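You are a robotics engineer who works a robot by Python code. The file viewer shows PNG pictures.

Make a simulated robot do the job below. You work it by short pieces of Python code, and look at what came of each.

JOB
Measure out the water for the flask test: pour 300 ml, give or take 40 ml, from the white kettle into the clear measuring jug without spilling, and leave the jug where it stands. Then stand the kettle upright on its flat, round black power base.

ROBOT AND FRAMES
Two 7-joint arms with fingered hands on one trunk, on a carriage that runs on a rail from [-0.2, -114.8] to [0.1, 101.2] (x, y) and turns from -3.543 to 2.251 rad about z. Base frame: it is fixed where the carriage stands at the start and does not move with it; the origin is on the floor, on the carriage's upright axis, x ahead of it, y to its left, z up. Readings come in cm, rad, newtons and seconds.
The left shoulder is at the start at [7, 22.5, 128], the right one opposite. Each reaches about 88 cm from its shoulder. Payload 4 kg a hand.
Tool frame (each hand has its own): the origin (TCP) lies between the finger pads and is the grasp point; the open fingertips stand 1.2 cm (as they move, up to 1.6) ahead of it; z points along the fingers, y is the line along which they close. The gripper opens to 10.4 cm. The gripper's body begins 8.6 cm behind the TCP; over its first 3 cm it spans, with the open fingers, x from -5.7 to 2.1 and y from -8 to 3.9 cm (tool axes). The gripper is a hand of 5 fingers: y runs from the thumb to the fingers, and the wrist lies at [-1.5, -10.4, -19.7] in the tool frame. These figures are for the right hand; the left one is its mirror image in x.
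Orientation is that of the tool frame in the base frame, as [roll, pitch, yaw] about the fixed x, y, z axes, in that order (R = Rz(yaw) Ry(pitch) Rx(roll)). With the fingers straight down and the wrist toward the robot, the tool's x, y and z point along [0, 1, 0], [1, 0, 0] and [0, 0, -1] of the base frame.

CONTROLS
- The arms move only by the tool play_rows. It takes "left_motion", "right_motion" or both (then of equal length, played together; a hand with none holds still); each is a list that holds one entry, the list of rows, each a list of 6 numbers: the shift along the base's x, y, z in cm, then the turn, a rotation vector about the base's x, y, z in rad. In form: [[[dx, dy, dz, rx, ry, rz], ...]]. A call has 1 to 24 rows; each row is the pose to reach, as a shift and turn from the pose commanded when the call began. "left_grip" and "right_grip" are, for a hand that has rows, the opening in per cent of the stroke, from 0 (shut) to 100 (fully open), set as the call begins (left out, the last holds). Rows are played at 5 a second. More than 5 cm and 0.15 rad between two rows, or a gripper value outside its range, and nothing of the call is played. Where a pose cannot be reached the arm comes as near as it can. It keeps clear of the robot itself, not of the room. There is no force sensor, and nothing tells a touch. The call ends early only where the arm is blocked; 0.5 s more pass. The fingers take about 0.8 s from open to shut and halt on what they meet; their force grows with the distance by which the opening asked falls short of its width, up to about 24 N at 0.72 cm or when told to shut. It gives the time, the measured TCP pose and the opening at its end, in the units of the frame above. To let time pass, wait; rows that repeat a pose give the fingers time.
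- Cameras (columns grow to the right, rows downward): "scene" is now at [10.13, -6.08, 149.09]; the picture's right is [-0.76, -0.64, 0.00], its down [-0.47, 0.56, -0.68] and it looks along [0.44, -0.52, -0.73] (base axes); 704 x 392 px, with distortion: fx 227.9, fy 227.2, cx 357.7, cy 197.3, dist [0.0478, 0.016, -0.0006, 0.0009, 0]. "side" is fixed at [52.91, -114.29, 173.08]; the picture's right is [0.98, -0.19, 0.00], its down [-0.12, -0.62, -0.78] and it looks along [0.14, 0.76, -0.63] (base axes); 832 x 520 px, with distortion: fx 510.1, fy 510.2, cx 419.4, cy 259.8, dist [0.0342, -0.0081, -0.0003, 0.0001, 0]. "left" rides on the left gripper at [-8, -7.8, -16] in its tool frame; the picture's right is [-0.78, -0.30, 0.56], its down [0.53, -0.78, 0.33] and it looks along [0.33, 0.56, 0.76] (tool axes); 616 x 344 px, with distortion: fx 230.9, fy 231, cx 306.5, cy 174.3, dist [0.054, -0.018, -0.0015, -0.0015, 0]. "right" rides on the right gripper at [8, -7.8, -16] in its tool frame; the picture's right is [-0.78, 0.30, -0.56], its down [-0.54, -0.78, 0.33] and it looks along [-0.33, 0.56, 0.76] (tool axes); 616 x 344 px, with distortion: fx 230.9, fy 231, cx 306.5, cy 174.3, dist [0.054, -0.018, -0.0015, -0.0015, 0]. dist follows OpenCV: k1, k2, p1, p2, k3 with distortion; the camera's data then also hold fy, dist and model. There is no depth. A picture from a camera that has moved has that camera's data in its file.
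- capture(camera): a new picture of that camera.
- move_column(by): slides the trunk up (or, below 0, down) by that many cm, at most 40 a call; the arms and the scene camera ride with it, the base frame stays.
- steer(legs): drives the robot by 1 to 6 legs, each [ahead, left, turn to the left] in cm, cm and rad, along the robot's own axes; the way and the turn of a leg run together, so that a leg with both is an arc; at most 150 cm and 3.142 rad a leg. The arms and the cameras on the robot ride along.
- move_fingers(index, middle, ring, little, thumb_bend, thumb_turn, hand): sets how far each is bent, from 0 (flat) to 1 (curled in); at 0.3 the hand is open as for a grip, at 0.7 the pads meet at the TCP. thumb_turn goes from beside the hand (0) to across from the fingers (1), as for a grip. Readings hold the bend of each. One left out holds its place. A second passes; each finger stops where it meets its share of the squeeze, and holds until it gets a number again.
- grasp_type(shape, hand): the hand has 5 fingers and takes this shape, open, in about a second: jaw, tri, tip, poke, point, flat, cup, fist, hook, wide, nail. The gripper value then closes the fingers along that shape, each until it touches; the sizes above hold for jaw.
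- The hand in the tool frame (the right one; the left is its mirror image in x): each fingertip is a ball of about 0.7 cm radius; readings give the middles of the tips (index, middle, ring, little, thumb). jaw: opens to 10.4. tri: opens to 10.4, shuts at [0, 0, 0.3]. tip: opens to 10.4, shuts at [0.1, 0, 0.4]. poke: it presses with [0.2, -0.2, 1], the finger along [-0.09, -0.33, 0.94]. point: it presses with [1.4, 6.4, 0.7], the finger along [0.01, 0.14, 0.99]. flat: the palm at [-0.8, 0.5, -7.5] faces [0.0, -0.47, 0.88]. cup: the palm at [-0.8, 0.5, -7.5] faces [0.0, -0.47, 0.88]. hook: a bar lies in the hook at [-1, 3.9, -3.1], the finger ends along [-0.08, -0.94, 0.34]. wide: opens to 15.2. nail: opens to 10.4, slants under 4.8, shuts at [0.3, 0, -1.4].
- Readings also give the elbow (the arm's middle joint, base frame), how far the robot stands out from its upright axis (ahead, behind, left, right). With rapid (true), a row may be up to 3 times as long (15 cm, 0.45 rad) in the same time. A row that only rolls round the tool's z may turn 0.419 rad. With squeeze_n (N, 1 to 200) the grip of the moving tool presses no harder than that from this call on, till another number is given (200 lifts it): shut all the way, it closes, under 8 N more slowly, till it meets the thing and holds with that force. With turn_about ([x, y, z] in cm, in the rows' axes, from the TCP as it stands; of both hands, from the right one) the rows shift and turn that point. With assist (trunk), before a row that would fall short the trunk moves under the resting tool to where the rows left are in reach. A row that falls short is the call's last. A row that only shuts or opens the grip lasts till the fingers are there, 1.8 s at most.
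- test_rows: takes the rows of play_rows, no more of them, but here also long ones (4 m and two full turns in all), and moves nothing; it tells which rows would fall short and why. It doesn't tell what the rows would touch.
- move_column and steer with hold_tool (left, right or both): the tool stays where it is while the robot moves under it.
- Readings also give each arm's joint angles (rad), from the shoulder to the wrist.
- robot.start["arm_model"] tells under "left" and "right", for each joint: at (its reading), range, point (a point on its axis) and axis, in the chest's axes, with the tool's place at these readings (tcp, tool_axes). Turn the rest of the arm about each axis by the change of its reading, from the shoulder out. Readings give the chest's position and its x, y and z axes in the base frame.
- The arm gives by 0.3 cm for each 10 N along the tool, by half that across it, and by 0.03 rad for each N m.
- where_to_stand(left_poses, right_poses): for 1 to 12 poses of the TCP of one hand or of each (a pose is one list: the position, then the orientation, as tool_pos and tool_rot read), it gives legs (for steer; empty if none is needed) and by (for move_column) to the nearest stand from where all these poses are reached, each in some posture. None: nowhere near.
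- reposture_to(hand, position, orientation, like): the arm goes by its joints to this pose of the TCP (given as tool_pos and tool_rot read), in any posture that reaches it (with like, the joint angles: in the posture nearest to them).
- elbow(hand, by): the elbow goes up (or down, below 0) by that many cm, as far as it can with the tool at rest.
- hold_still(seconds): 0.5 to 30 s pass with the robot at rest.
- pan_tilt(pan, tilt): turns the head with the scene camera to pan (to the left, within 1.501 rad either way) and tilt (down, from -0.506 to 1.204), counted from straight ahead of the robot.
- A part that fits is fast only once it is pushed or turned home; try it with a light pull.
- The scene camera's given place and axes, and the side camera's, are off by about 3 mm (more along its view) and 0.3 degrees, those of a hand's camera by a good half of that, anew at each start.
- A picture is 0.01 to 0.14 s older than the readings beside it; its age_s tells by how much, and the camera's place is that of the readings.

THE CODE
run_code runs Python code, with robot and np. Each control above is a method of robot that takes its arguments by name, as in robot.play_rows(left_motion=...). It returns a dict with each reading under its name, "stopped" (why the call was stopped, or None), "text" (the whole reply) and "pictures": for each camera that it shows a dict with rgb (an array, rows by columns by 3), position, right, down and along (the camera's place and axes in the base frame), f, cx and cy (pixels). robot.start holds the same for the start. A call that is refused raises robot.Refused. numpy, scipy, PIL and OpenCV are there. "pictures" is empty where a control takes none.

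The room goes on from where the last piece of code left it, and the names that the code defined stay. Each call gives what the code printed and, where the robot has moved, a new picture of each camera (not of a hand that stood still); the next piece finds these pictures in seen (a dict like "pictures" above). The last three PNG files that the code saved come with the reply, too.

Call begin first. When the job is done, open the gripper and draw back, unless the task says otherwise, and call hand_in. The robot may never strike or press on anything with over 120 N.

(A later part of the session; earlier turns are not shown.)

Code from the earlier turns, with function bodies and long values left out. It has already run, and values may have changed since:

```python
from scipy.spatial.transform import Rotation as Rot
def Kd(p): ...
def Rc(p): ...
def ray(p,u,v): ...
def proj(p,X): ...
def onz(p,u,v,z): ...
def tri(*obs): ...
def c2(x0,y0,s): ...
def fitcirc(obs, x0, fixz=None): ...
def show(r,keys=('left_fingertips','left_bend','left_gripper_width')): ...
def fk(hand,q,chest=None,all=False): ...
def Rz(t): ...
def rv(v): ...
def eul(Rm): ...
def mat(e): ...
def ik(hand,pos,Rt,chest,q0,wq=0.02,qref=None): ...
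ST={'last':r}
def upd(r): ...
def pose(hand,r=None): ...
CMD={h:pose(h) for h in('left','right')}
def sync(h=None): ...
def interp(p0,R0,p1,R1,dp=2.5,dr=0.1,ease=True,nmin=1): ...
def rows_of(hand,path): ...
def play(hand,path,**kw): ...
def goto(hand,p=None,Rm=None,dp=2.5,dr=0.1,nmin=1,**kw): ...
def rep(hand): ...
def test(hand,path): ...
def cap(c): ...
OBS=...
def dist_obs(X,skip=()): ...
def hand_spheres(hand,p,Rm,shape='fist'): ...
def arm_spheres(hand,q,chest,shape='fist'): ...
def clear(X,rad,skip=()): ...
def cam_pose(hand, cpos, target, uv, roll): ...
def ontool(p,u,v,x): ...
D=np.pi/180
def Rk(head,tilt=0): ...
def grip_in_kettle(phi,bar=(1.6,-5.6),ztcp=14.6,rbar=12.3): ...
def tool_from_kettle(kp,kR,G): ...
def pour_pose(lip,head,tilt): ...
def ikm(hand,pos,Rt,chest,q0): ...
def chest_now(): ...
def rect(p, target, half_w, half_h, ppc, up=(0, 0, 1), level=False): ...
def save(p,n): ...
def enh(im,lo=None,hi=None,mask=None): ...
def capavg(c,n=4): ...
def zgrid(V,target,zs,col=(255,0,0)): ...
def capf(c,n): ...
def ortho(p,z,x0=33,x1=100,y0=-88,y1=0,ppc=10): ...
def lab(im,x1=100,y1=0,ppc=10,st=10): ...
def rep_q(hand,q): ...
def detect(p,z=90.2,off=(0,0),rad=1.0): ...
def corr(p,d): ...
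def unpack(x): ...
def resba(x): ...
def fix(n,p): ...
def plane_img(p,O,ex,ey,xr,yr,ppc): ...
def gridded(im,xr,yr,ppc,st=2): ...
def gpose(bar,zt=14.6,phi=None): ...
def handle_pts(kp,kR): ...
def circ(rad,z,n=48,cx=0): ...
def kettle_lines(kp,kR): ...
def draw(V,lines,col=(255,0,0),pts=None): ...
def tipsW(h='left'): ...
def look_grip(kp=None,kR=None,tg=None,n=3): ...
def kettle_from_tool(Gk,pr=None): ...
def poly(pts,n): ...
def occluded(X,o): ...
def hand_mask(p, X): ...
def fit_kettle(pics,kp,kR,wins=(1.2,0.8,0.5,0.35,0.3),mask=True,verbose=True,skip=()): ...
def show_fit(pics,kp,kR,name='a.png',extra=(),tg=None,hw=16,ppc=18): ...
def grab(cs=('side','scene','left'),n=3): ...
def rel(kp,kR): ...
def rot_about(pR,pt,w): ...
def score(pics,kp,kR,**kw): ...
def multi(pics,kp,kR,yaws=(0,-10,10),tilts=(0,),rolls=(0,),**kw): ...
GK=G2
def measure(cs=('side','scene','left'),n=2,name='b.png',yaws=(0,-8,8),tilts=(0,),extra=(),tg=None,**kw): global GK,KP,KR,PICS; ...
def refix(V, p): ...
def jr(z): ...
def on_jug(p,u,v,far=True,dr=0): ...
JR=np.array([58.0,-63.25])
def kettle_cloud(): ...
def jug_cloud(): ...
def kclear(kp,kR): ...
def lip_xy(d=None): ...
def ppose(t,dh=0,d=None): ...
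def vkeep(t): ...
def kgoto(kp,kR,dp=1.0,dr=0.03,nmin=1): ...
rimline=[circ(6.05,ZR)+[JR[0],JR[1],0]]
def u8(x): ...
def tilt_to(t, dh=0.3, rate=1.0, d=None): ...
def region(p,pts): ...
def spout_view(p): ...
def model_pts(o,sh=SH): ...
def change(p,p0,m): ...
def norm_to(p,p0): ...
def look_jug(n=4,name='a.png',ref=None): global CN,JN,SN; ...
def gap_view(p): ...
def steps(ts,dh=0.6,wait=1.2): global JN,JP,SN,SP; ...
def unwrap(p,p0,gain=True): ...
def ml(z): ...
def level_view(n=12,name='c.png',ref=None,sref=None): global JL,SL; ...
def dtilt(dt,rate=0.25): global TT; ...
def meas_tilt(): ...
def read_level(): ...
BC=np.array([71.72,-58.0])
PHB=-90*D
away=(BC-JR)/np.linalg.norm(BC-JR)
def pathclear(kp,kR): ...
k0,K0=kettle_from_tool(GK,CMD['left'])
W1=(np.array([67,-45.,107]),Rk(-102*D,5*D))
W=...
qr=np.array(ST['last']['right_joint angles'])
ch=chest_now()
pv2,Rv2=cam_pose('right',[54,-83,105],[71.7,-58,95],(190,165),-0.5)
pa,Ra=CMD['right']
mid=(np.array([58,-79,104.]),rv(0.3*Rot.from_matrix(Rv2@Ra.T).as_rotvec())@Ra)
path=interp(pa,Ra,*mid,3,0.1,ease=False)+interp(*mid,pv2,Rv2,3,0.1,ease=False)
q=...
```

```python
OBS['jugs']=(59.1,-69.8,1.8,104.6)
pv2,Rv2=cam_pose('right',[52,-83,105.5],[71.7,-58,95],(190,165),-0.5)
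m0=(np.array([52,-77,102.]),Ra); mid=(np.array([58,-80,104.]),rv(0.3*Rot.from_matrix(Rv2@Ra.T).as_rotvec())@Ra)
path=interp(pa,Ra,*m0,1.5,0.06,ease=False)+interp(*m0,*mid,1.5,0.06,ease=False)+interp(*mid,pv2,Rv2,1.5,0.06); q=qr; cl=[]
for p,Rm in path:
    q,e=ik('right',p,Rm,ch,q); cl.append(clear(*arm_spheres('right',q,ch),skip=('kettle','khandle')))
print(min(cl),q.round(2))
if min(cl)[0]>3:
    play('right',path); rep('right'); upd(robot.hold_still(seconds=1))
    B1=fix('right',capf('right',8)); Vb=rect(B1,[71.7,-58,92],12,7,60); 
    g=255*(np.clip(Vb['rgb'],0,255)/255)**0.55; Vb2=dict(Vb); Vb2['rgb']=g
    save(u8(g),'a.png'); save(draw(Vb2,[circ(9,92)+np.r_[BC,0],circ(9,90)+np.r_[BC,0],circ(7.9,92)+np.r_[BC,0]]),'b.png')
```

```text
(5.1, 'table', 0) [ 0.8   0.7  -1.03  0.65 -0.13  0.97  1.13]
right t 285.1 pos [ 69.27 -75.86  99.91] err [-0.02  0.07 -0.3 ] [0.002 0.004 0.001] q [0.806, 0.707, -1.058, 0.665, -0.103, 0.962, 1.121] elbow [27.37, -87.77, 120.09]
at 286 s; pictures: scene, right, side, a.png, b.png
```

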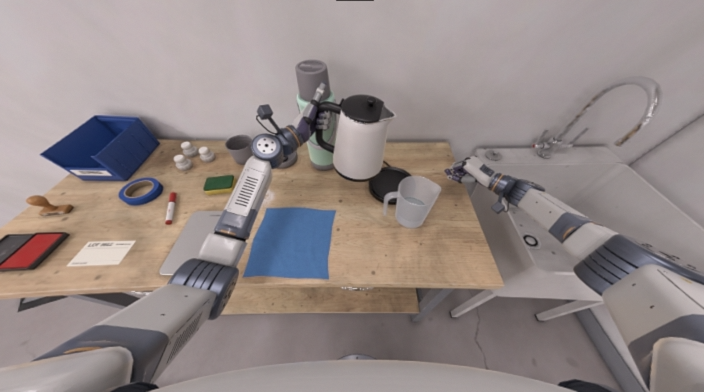

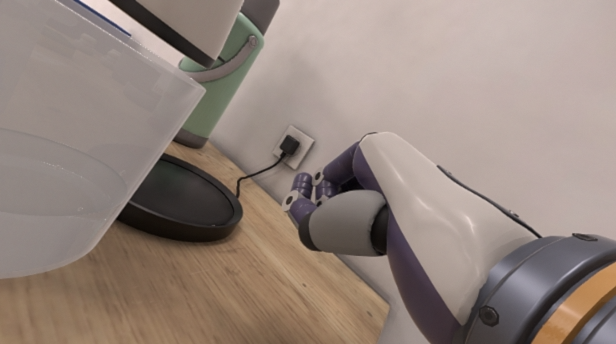

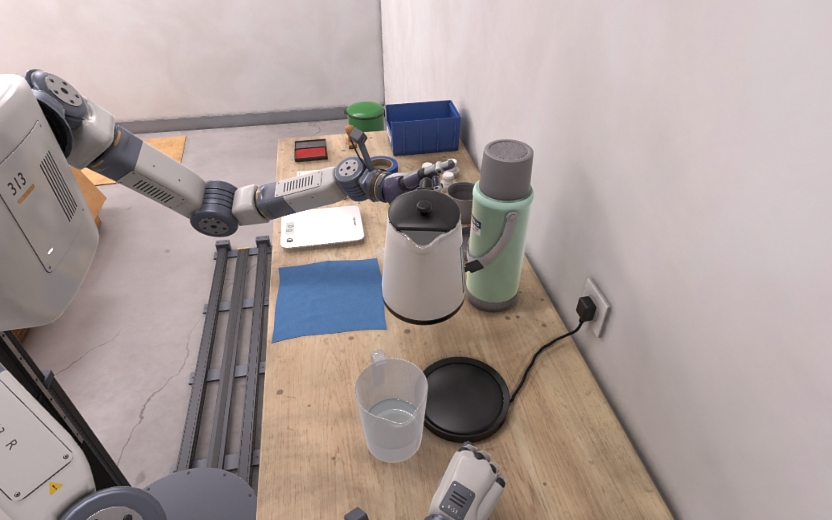

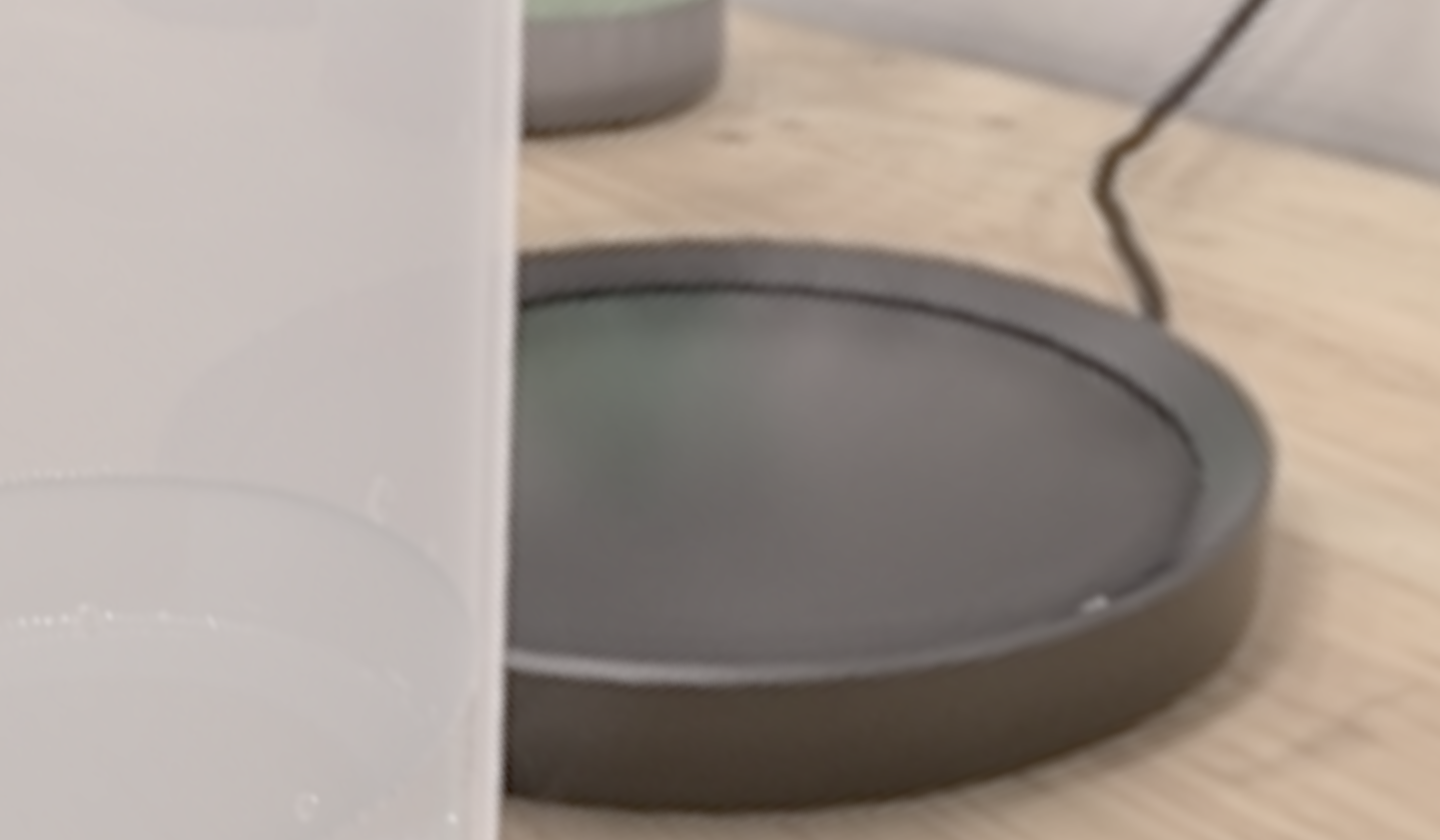

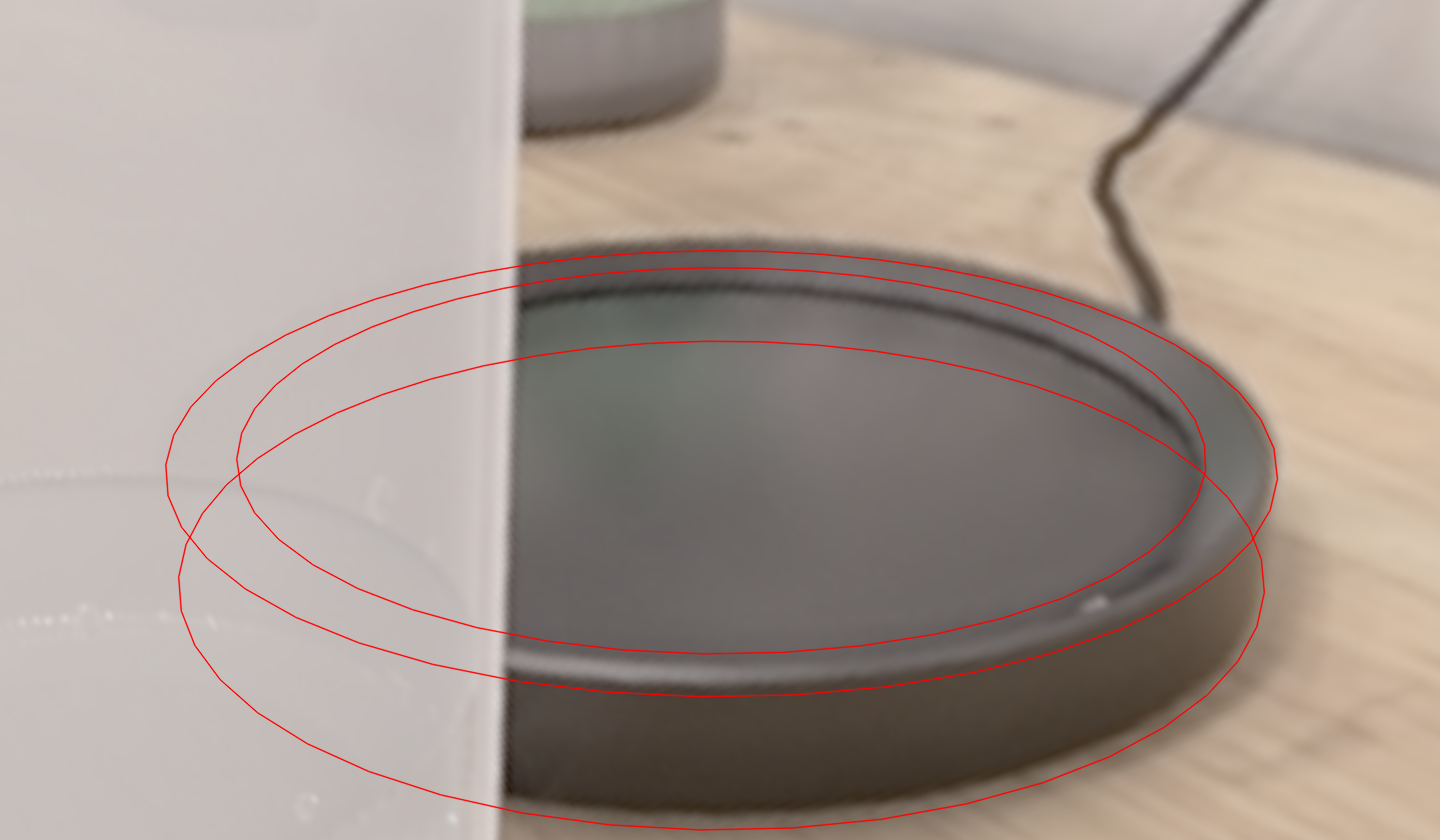

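```python
baselines=[circ(9,92.1)+np.r_[BC,0],circ(7.9,91.5)+np.r_[BC,0]]+rimline
W0=(np.r_[BC+2.0*away+[0,1.5],107],Rk(PHB,1*D)); pathclear(*W0); kgoto(*W0,dp=1.0,dr=0.03)
measure(extra=baselines,name=None)
kgoto(np.r_[BC+1.8*away,99],Rk(PHB),dp=0.8,dr=0.02)
measure(cs=('side','scene','left','right'),extra=baselines); print(kclear(KP,KR))
```

```text
[((5.79, 'flask', 6.6), (5.7, 'flask')), ((4.96, 'flask', 7.4), (5.7, 'flask')), ((4.37, 'flask', 8.4), (5.8, 'flask')), ((4.05, 'flask', 9.4), (6.2, 'flask')), ((4.0, 'flask', 10.6), (6.7, 'flask')), ((4.15, 'jugs', 10.7), (7.4, 'flask'))]
left t 290.1 pos [ 75.41 -49.68 122.99] err [-0.17  0.11  0.03] [0.002 0.004 0.005] q [0.677, -0.007, -0.442, 1.196, 1.112, -0.164, 0.752] elbow [29.48, -23.27, 112.94]
{'left_fingertips': [[-0.57, -1.13, -5.78], [1.02, -1.34, -6.7], [2.67, -1.36, -7.14], [4.31, -0.6, -5.55], [-5.11, 4.8, -4.24]], 'left_bend': [1.0, 1.0, 1.0, 0.92, 0.73, 0.13], 'left_gripper_width': 0.16} None
kettle [ 73.54 -55.78 106.89] head,tilt,roll [-86.1   0.9   0.2] n 191 med 0.051 inl 0.84
 handle in tool [[-2.33, -1.04, -3.6], [-1.71, -0.47, -5.58], [0.2, -0.37, -6.57], [4.15, -0.61, -7.22], [6.12, -0.73, -7.55]]  lowest foot 106.76
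 kettle axis in tool [-0.99   0.076  0.116] spout dir in tool [ 0.087 -0.314  0.945]  lip [ 74.04 -63.88 126.06]
left t 293.6 pos [ 75.68 -51.13 115.03] err [-0.05  0.    0.04] [-0.002 -0.002 -0.003] q [0.956, 0.187, -1.255, 0.901, 1.178, 0.382, 1.389] elbow [34.49, -17.82, 119.13]
{'left_fingertips': [[-0.57, -1.13, -5.78], [1.02, -1.34, -6.7], [2.67, -1.36, -7.14], [4.31, -0.6, -5.55], [-5.11, 4.8, -4.24]], 'left_bend': [1.0, 1.0, 1.0, 0.92, 0.73, 0.13], 'left_gripper_width': 0.16} None
kettle [ 73.08 -57.29  99.08] head,tilt,roll [-94.    0.1  -0.5] n 229 med 0.048 inl 0.85
 handle in tool [[-2.34, -0.52, -3.41], [-1.72, 0.16, -5.35], [0.2, 0.29, -6.34], [4.13, 0.03, -7.02], [6.1, -0.1, -7.36]]  lowest foot 99.02
 kettle axis in tool [-0.989  0.084  0.123] spout dir in tool [ 0.083 -0.377  0.923]  lip [ 72.7  -65.12 118.36]
(2.43, 'base', 6.9)
at 294 s; pictures: scene, left, side, b.png
```

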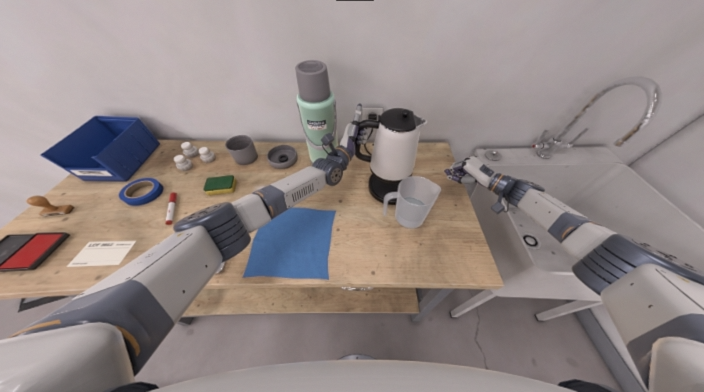

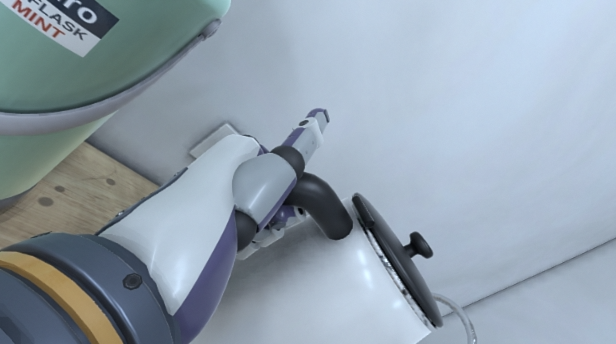

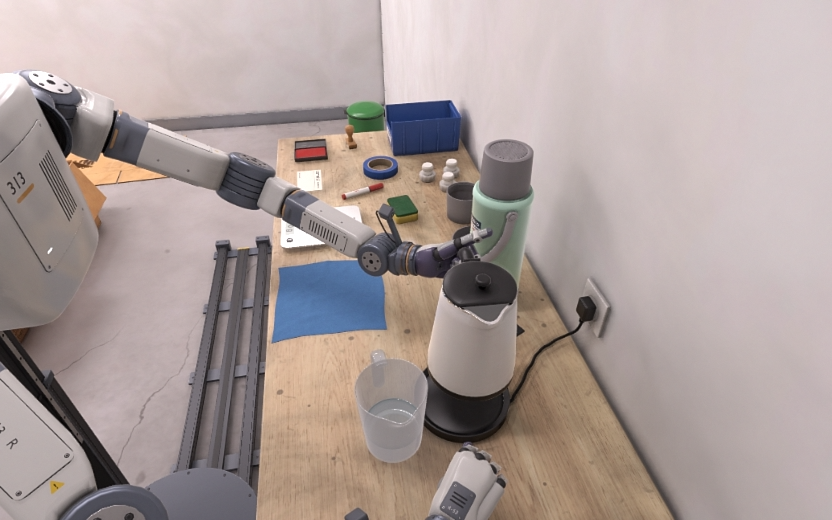

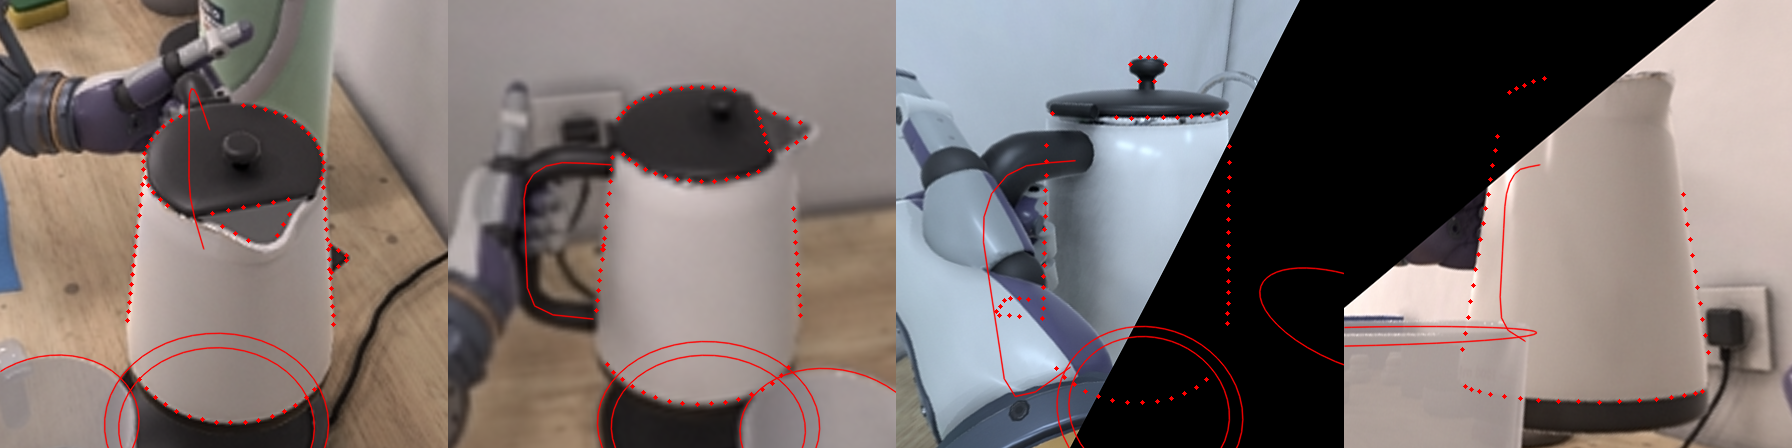

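```python
PHB=-92*D
kgoto(np.r_[BC+0.7*away,94.5],Rk(PHB),dp=0.6,dr=0.02)
measure(cs=('side','scene','left','right'),name=None,yaws=(0,-4,4)); print(kclear(KP,KR))
kgoto(np.r_[BC,92.7],Rk(PHB),dp=0.3,dr=0.01)
measure(cs=('side','scene','left','right'),extra=baselines,yaws=(0,-4,4)); print(kclear(KP,KR))
def base_view():
    ims=[]
    for p in(PICS[3],PICS[0]):
        V=rect(p,[71.7,-58,93],11.5,9,36); V['rgb']=255*(np.clip(V['rgb'],0,255)/255)**0.6; ims.append(u8(V['rgb']))
    save(np.hstack(ims),'a.png')
base_view()
```

```text
left t 296.2 pos [ 74.63 -51.47 110.43] err [ 0.01 -0.   -0.02] [ 0.001  0.005 -0.001] q [0.894, 0.131, -1.269, 0.798, 1.14, 0.485, 1.396] elbow [33.76, -19.63, 117.25]
{'left_fingertips': [[-0.57, -1.13, -5.78], [1.02, -1.34, -6.7], [2.67, -1.36, -7.14], [4.31, -0.6, -5.55], [-5.11, 4.8, -4.24]], 'left_bend': [1.0, 1.0, 1.0, 0.92, 0.73, 0.13], 'left_gripper_width': 0.16} None
kettle [ 72.24 -57.72  94.54] head,tilt,roll [-92.4  -0.   -0.2] n 240 med 0.059 inl 0.87
 handle in tool [[-2.39, -0.53, -3.45], [-1.76, 0.16, -5.39], [0.15, 0.3, -6.37], [4.09, 0.04, -7.04], [6.06, -0.09, -7.38]]  lowest foot 94.51
 kettle axis in tool [-0.989  0.084  0.122] spout dir in tool [ 0.081 -0.382  0.92 ]  lip [ 71.98 -65.5  113.84]
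(1.8, 'base', 2.4)
left t 298.5 pos [ 73.92 -51.66 108.54] err [-0.09  0.08 -0.06] [-0.     0.003 -0.007] q [0.876, 0.108, -1.293, 0.749, 1.114, 0.529, 1.429] elbow [33.65, -20.42, 116.6]
{'left_fingertips': [[-0.57, -1.13, -5.78], [1.02, -1.34, -6.7], [2.67, -1.36, -7.14], [4.31, -0.6, -5.55], [-5.11, 4.8, -4.24]], 'left_bend': [1.0, 1.0, 1.0, 0.92, 0.73, 0.13], 'left_gripper_width': 0.16} None
kettle [ 71.6  -57.95  92.6 ] head,tilt,roll [-90.8   0.2  -0.3] n 234 med 0.061 inl 0.86
 handle in tool [[-2.39, -0.74, -3.43], [-1.77, -0.1, -5.39], [0.14, 0.02, -6.38], [4.07, -0.24, -7.07], [6.04, -0.37, -7.41]]  lowest foot 92.56
 kettle axis in tool [-0.989  0.084  0.125] spout dir in tool [ 0.087 -0.356  0.93 ]  lip [ 71.59 -65.8  111.88]
(1.21, 'base', 0.5)
at 298 s; pictures: scene, left, side, b.png, a.png
```

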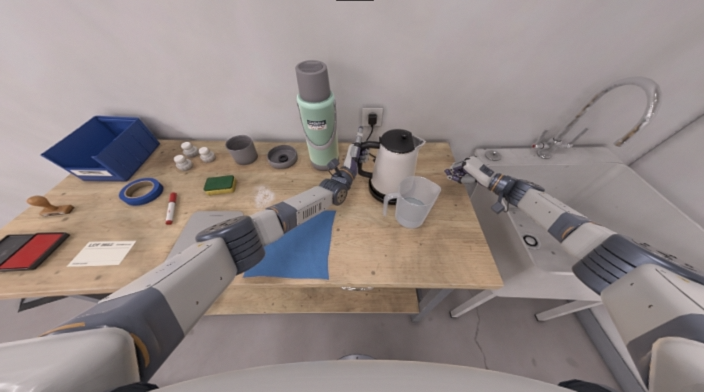

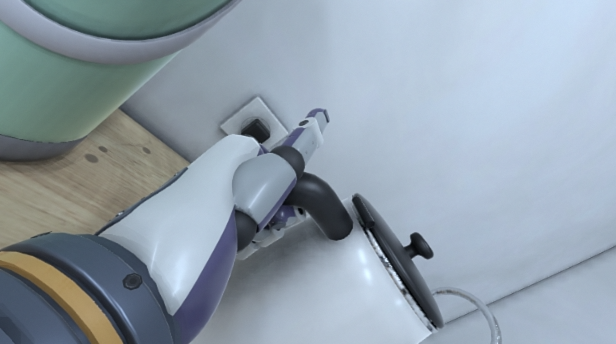

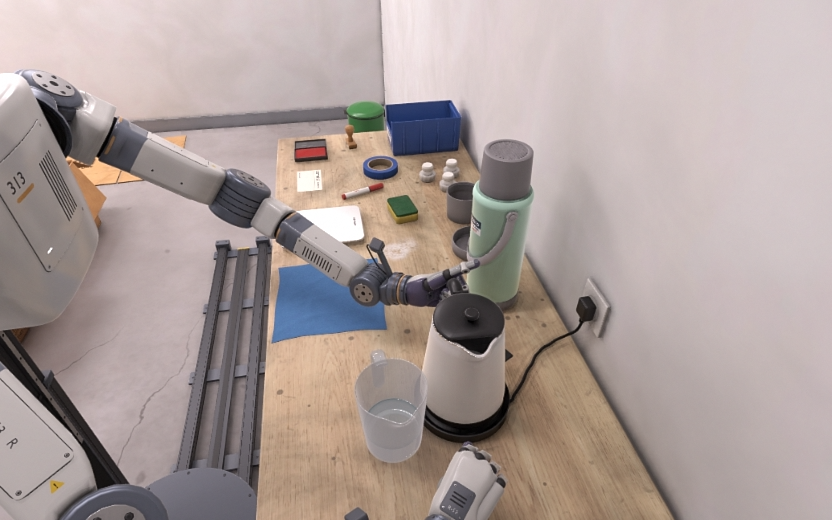

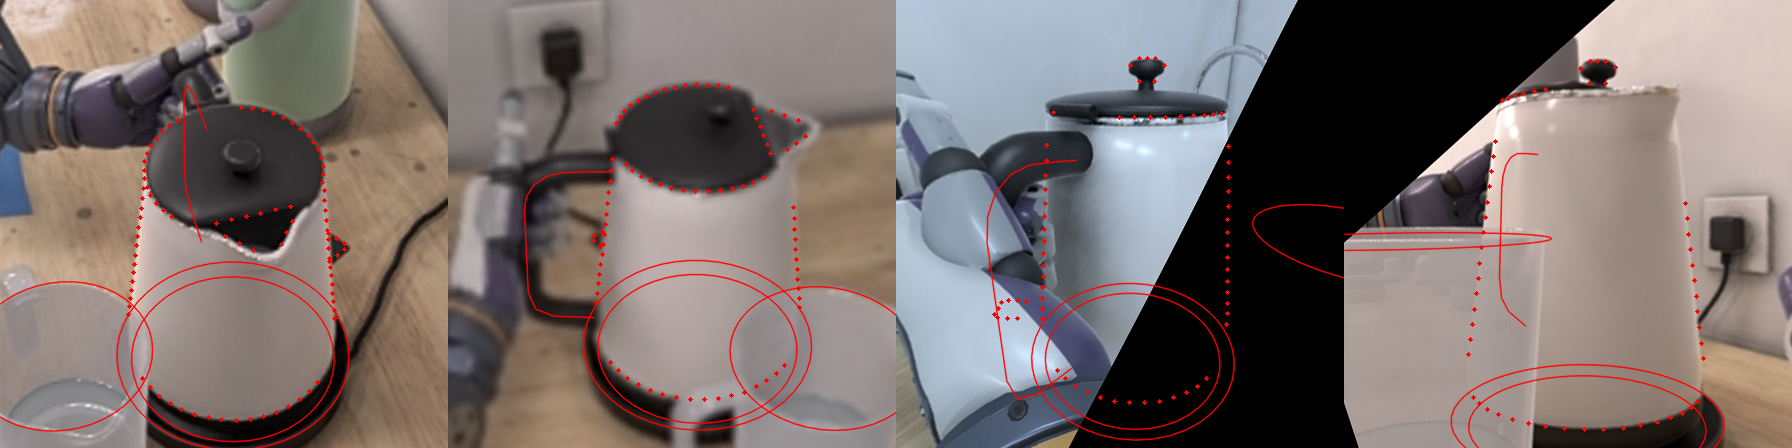

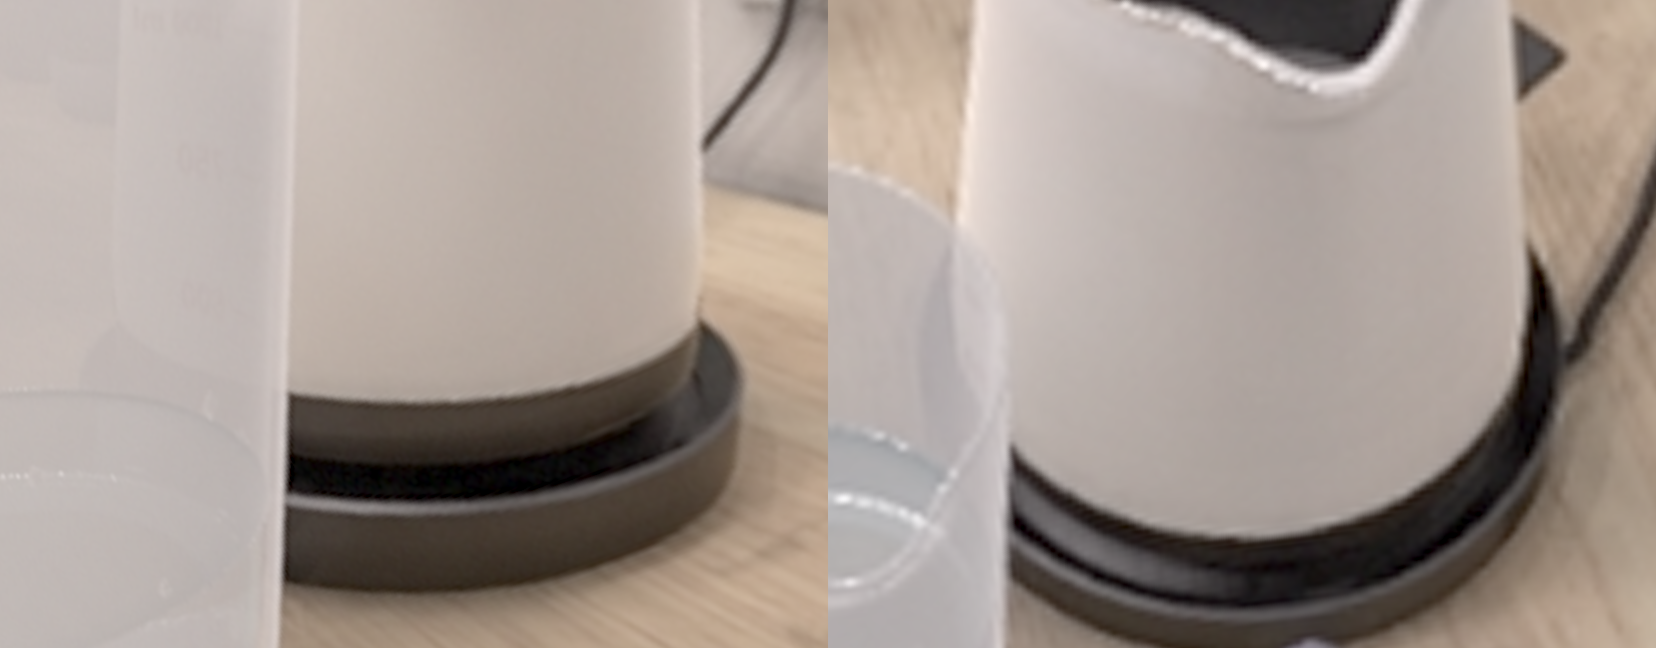

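```python
goto('left',CMD['left'][0]+[0.08,-0.03,-1.0],dp=0.2)
measure(cs=('side','scene','left','right'),name=None,yaws=(0,-4,4))
r=goto('left',CMD['left'][0]+[0,0,-0.5],dp=0.15); show(r)
measure(cs=('side','scene','left','right'),extra=baselines,yaws=(0,-4,4)); base_view()
```

```text
left t 300.2 pos [ 74.06 -51.7  107.69] err [-0.03  0.07  0.09] [-0.002  0.003 -0.006] q [0.881, 0.084, -1.318, 0.688, 1.091, 0.562, 1.477] elbow [33.4, -21.1, 116.8]
kettle [ 71.74 -57.99  91.74] head,tilt,roll [-90.2   0.1  -0.1] n 236 med 0.06 inl 0.85
 handle in tool [[-2.4, -0.86, -3.48], [-1.79, -0.23, -5.45], [0.12, -0.11, -6.45], [4.06, -0.37, -7.14], [6.03, -0.5, -7.48]]  lowest foot 91.71
 kettle axis in tool [-0.989  0.082  0.126] spout dir in tool [ 0.09  -0.348  0.933]  lip [ 71.76 -65.83 111.02]
left t 301.4 pos [ 73.87 -51.84 107.54] err [-0.22 -0.07  0.44] [-0.     0.001  0.003] q [0.88, 0.073, -1.314, 0.67, 1.091, 0.567, 1.471] elbow [33.44, -21.57, 116.72]
{'left_fingertips': [[-0.57, -1.13, -5.78], [1.02, -1.34, -6.7], [2.67, -1.36, -7.14], [4.31, -0.6, -5.55], [-5.11, 4.8, -4.24]], 'left_bend': [1.0, 1.0, 1.0, 0.92, 0.73, 0.13], 'left_gripper_width': 0.16} None
kettle [ 71.87 -58.07  91.56] head,tilt,roll [-89.   -0.1   0.4] n 234 med 0.063 inl 0.82
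 handle in tool [[-2.35, -0.83, -3.64], [-1.73, -0.22, -5.61], [0.19, -0.1, -6.6], [4.13, -0.34, -7.25], [6.1, -0.46, -7.58]]  lowest foot 91.5
 kettle axis in tool [-0.99   0.076  0.118] spout dir in tool [ 0.086 -0.336  0.938]  lip [ 71.86 -65.84 110.88]
at 301 s; pictures: scene, left, side, b.png, a.png
```

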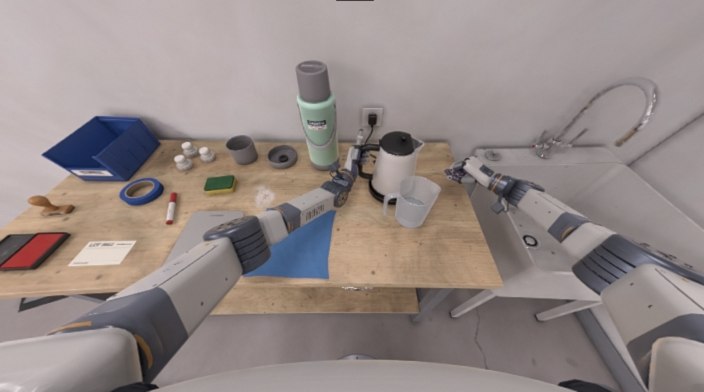

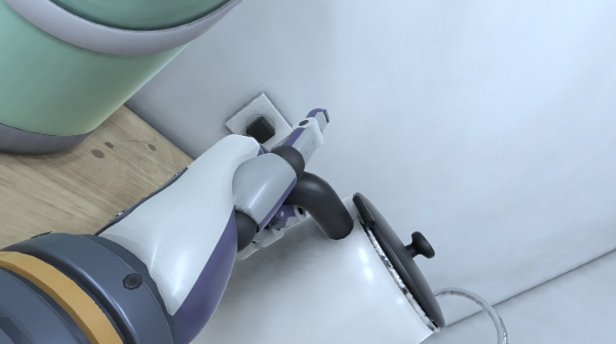

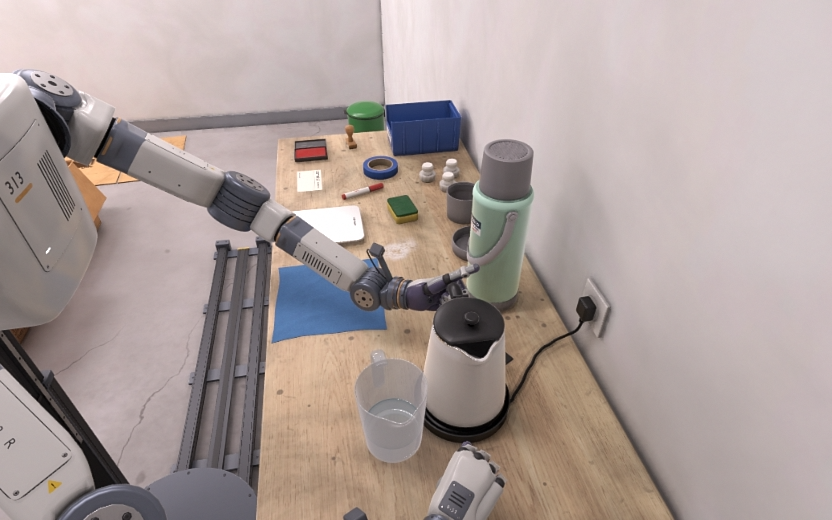

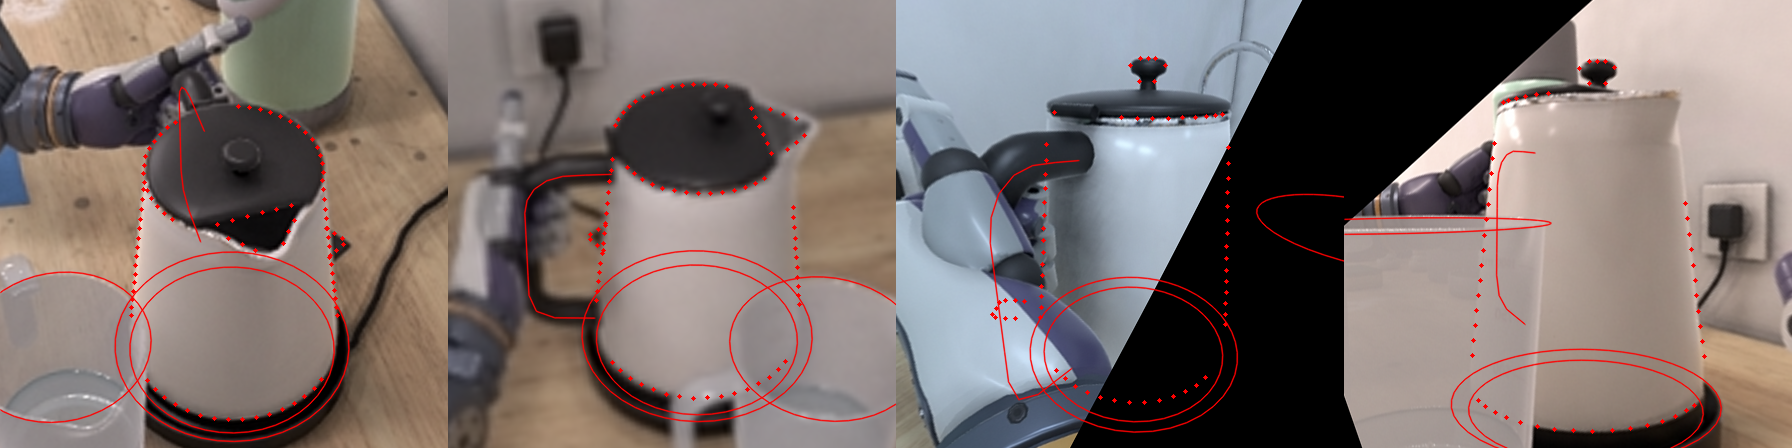

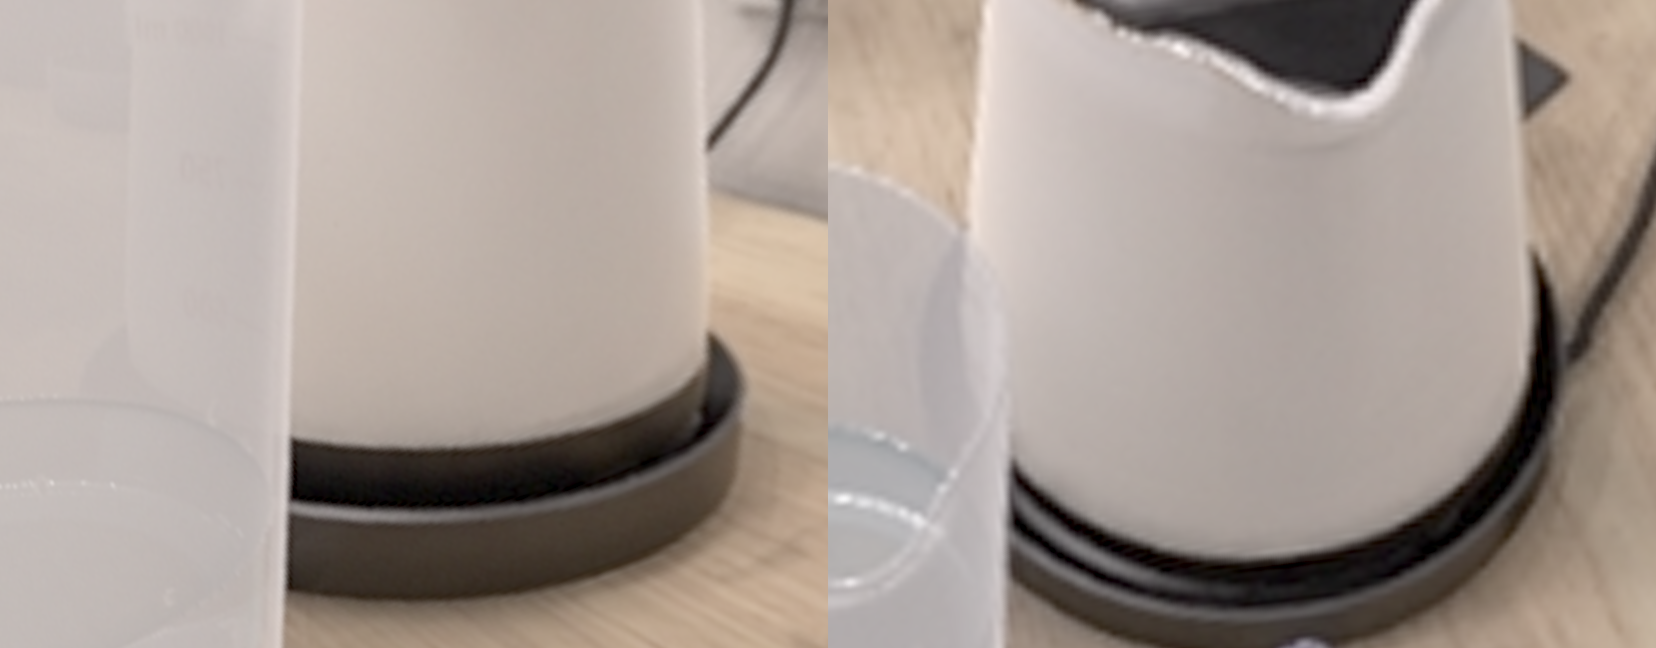

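```python
goto('left',CMD['left'][0]+[-0.1,0,0.25],nmin=3)
r=upd(robot.move_fingers(index=0.9,middle=0.9,ring=0.9,little=0.86,hand='left')); show(r); rep('left')
def measure_free(name='b.png'):
    global KP,KR,PICS,GK
    PICS=grab(('side','scene','left','right'),3); KP,KR,_=fit_kettle(PICS,KP,KR,wins=(0.9,0.6,0.4,0.3)); GK=rel(KP,KR)
    if name: show_fit(PICS,KP,KR,name,extra=baselines,ppc=14)
measure_free()
```

```text
left t 302.2 pos [ 73.91 -51.83 107.44] err [-0.08 -0.06  0.09] [0.    0.003 0.001] q [0.874, 0.08, -1.307, 0.688, 1.094, 0.559, 1.459] elbow [33.18, -21.47, 116.8]
{'left_fingertips': [[-0.54, -1.82, -4.5], [0.93, -1.9, -4.73], [2.52, -1.96, -5.31], [4.08, -1.09, -4.48], [-4.99, 4.92, -4.25]], 'left_bend': [0.93, 0.94, 0.94, 0.87, 0.73, 0.13], 'left_gripper_width': 6.63} None
left t 303.4 pos [ 73.83 -51.67 107.58] err [-0.16  0.1   0.23] [-0.012  0.011  0.002] q [0.873, 0.08, -1.307, 0.688, 1.098, 0.562, 1.47] elbow [33.18, -21.47, 116.8]
kettle [ 71.84 -58.18  91.58] head,tilt,roll [-88.7  -0.2   0.3] n 233 med 0.063 inl 0.84
 handle in tool [[-2.3, -0.95, -3.39], [-1.7, -0.34, -5.36], [0.2, -0.21, -6.36], [4.14, -0.41, -7.05], [6.11, -0.51, -7.4]]  lowest foot 91.54
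at 303 s; pictures: scene, left, side, b.png
```

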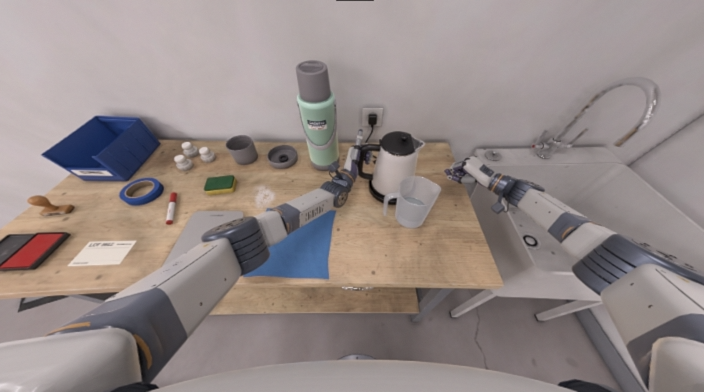

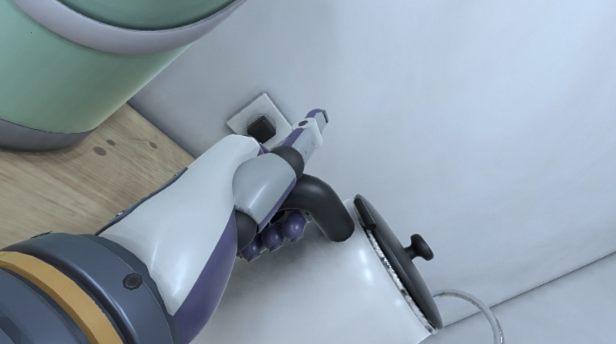

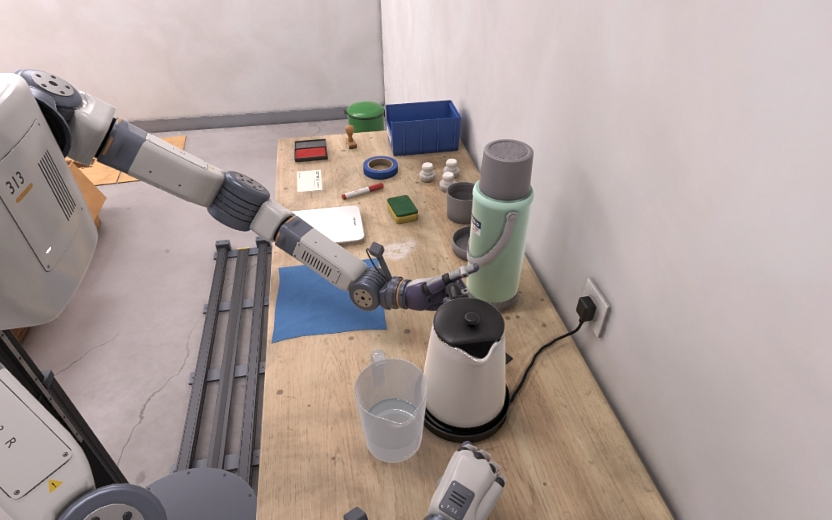

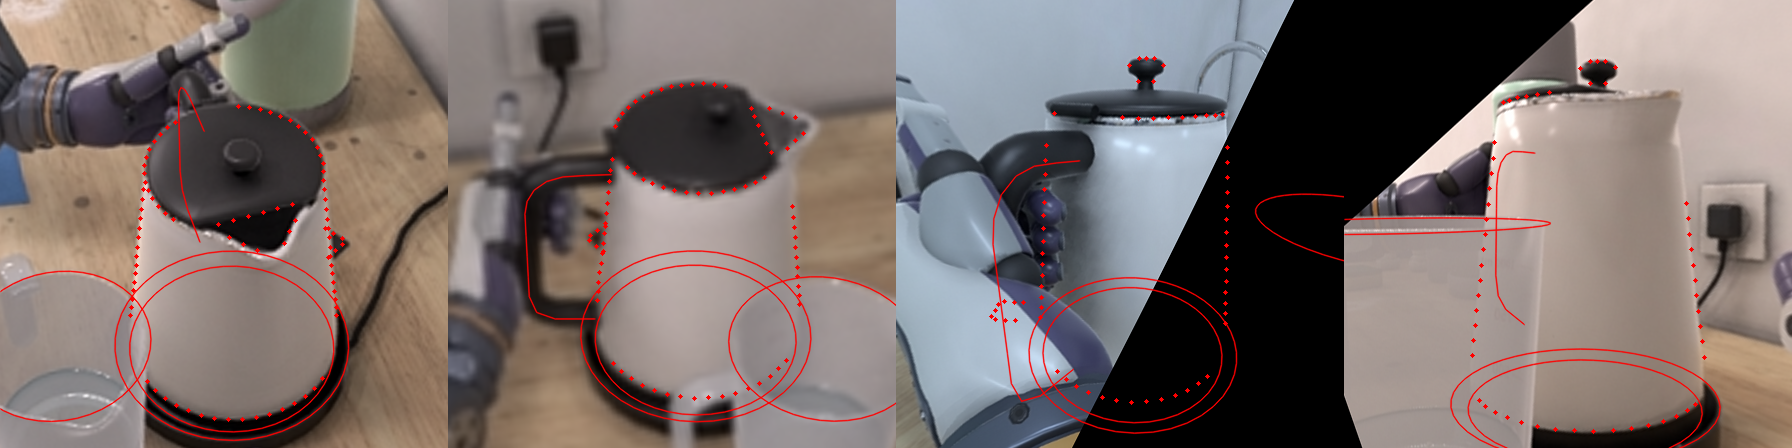

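```python
pc,Rcm=CMD['left']
r=goto('left',pc+Rcm@[0.4,0,-0.4],nmin=4); show(r)
r=goto('left',nmin=7,left_grip=100); show(r)
measure_free()
```

```text
left t 305.2 pos [ 74.04 -51.37 106.88] err [ 0.14  0.06 -0.03] [ 0.006 -0.002  0.004] q [0.88, 0.07, -1.328, 0.642, 1.073, 0.586, 1.497] elbow [33.52, -22.1, 116.67]
{'left_fingertips': [[-0.51, -1.87, -3.83], [0.91, -1.98, -4.47], [2.34, -2.2, -4.87], [4.14, -0.98, -4.45], [-4.99, 4.92, -4.25]], 'left_bend': [0.9, 0.93, 0.93, 0.87, 0.73, 0.13], 'left_gripper_width': 6.65} None
left t 307.4 pos [ 74.05 -51.42 106.84] err [ 0.15  0.01 -0.07] [ 0.006 -0.001  0.003] q [0.878, 0.07, -1.328, 0.646, 1.073, 0.585, 1.497] elbow [33.52, -22.1, 116.67]
{'left_fingertips': [[-0.85, 3.31, -1.71], [0.92, 3.72, -1.08], [2.85, 3.11, -1.64], [4.76, 2.08, -3.07], [-4.88, 4.84, -4.15]], 'left_bend': [0.59, 0.52, 0.58, 0.68, 0.8, 0.13], 'left_gripper_width': 3.99} None
kettle [ 71.82 -58.23  91.58] head,tilt,roll [-89.5  -0.2   0.3] n 233 med 0.062 inl 0.82
 handle in tool [[-3.0, -1.06, -3.1], [-2.36, -0.44, -5.06], [-0.44, -0.33, -6.04], [3.51, -0.59, -6.67], [5.48, -0.72, -6.99]]  lowest foot 91.53
at 307 s; pictures: scene, left, side, b.png
```

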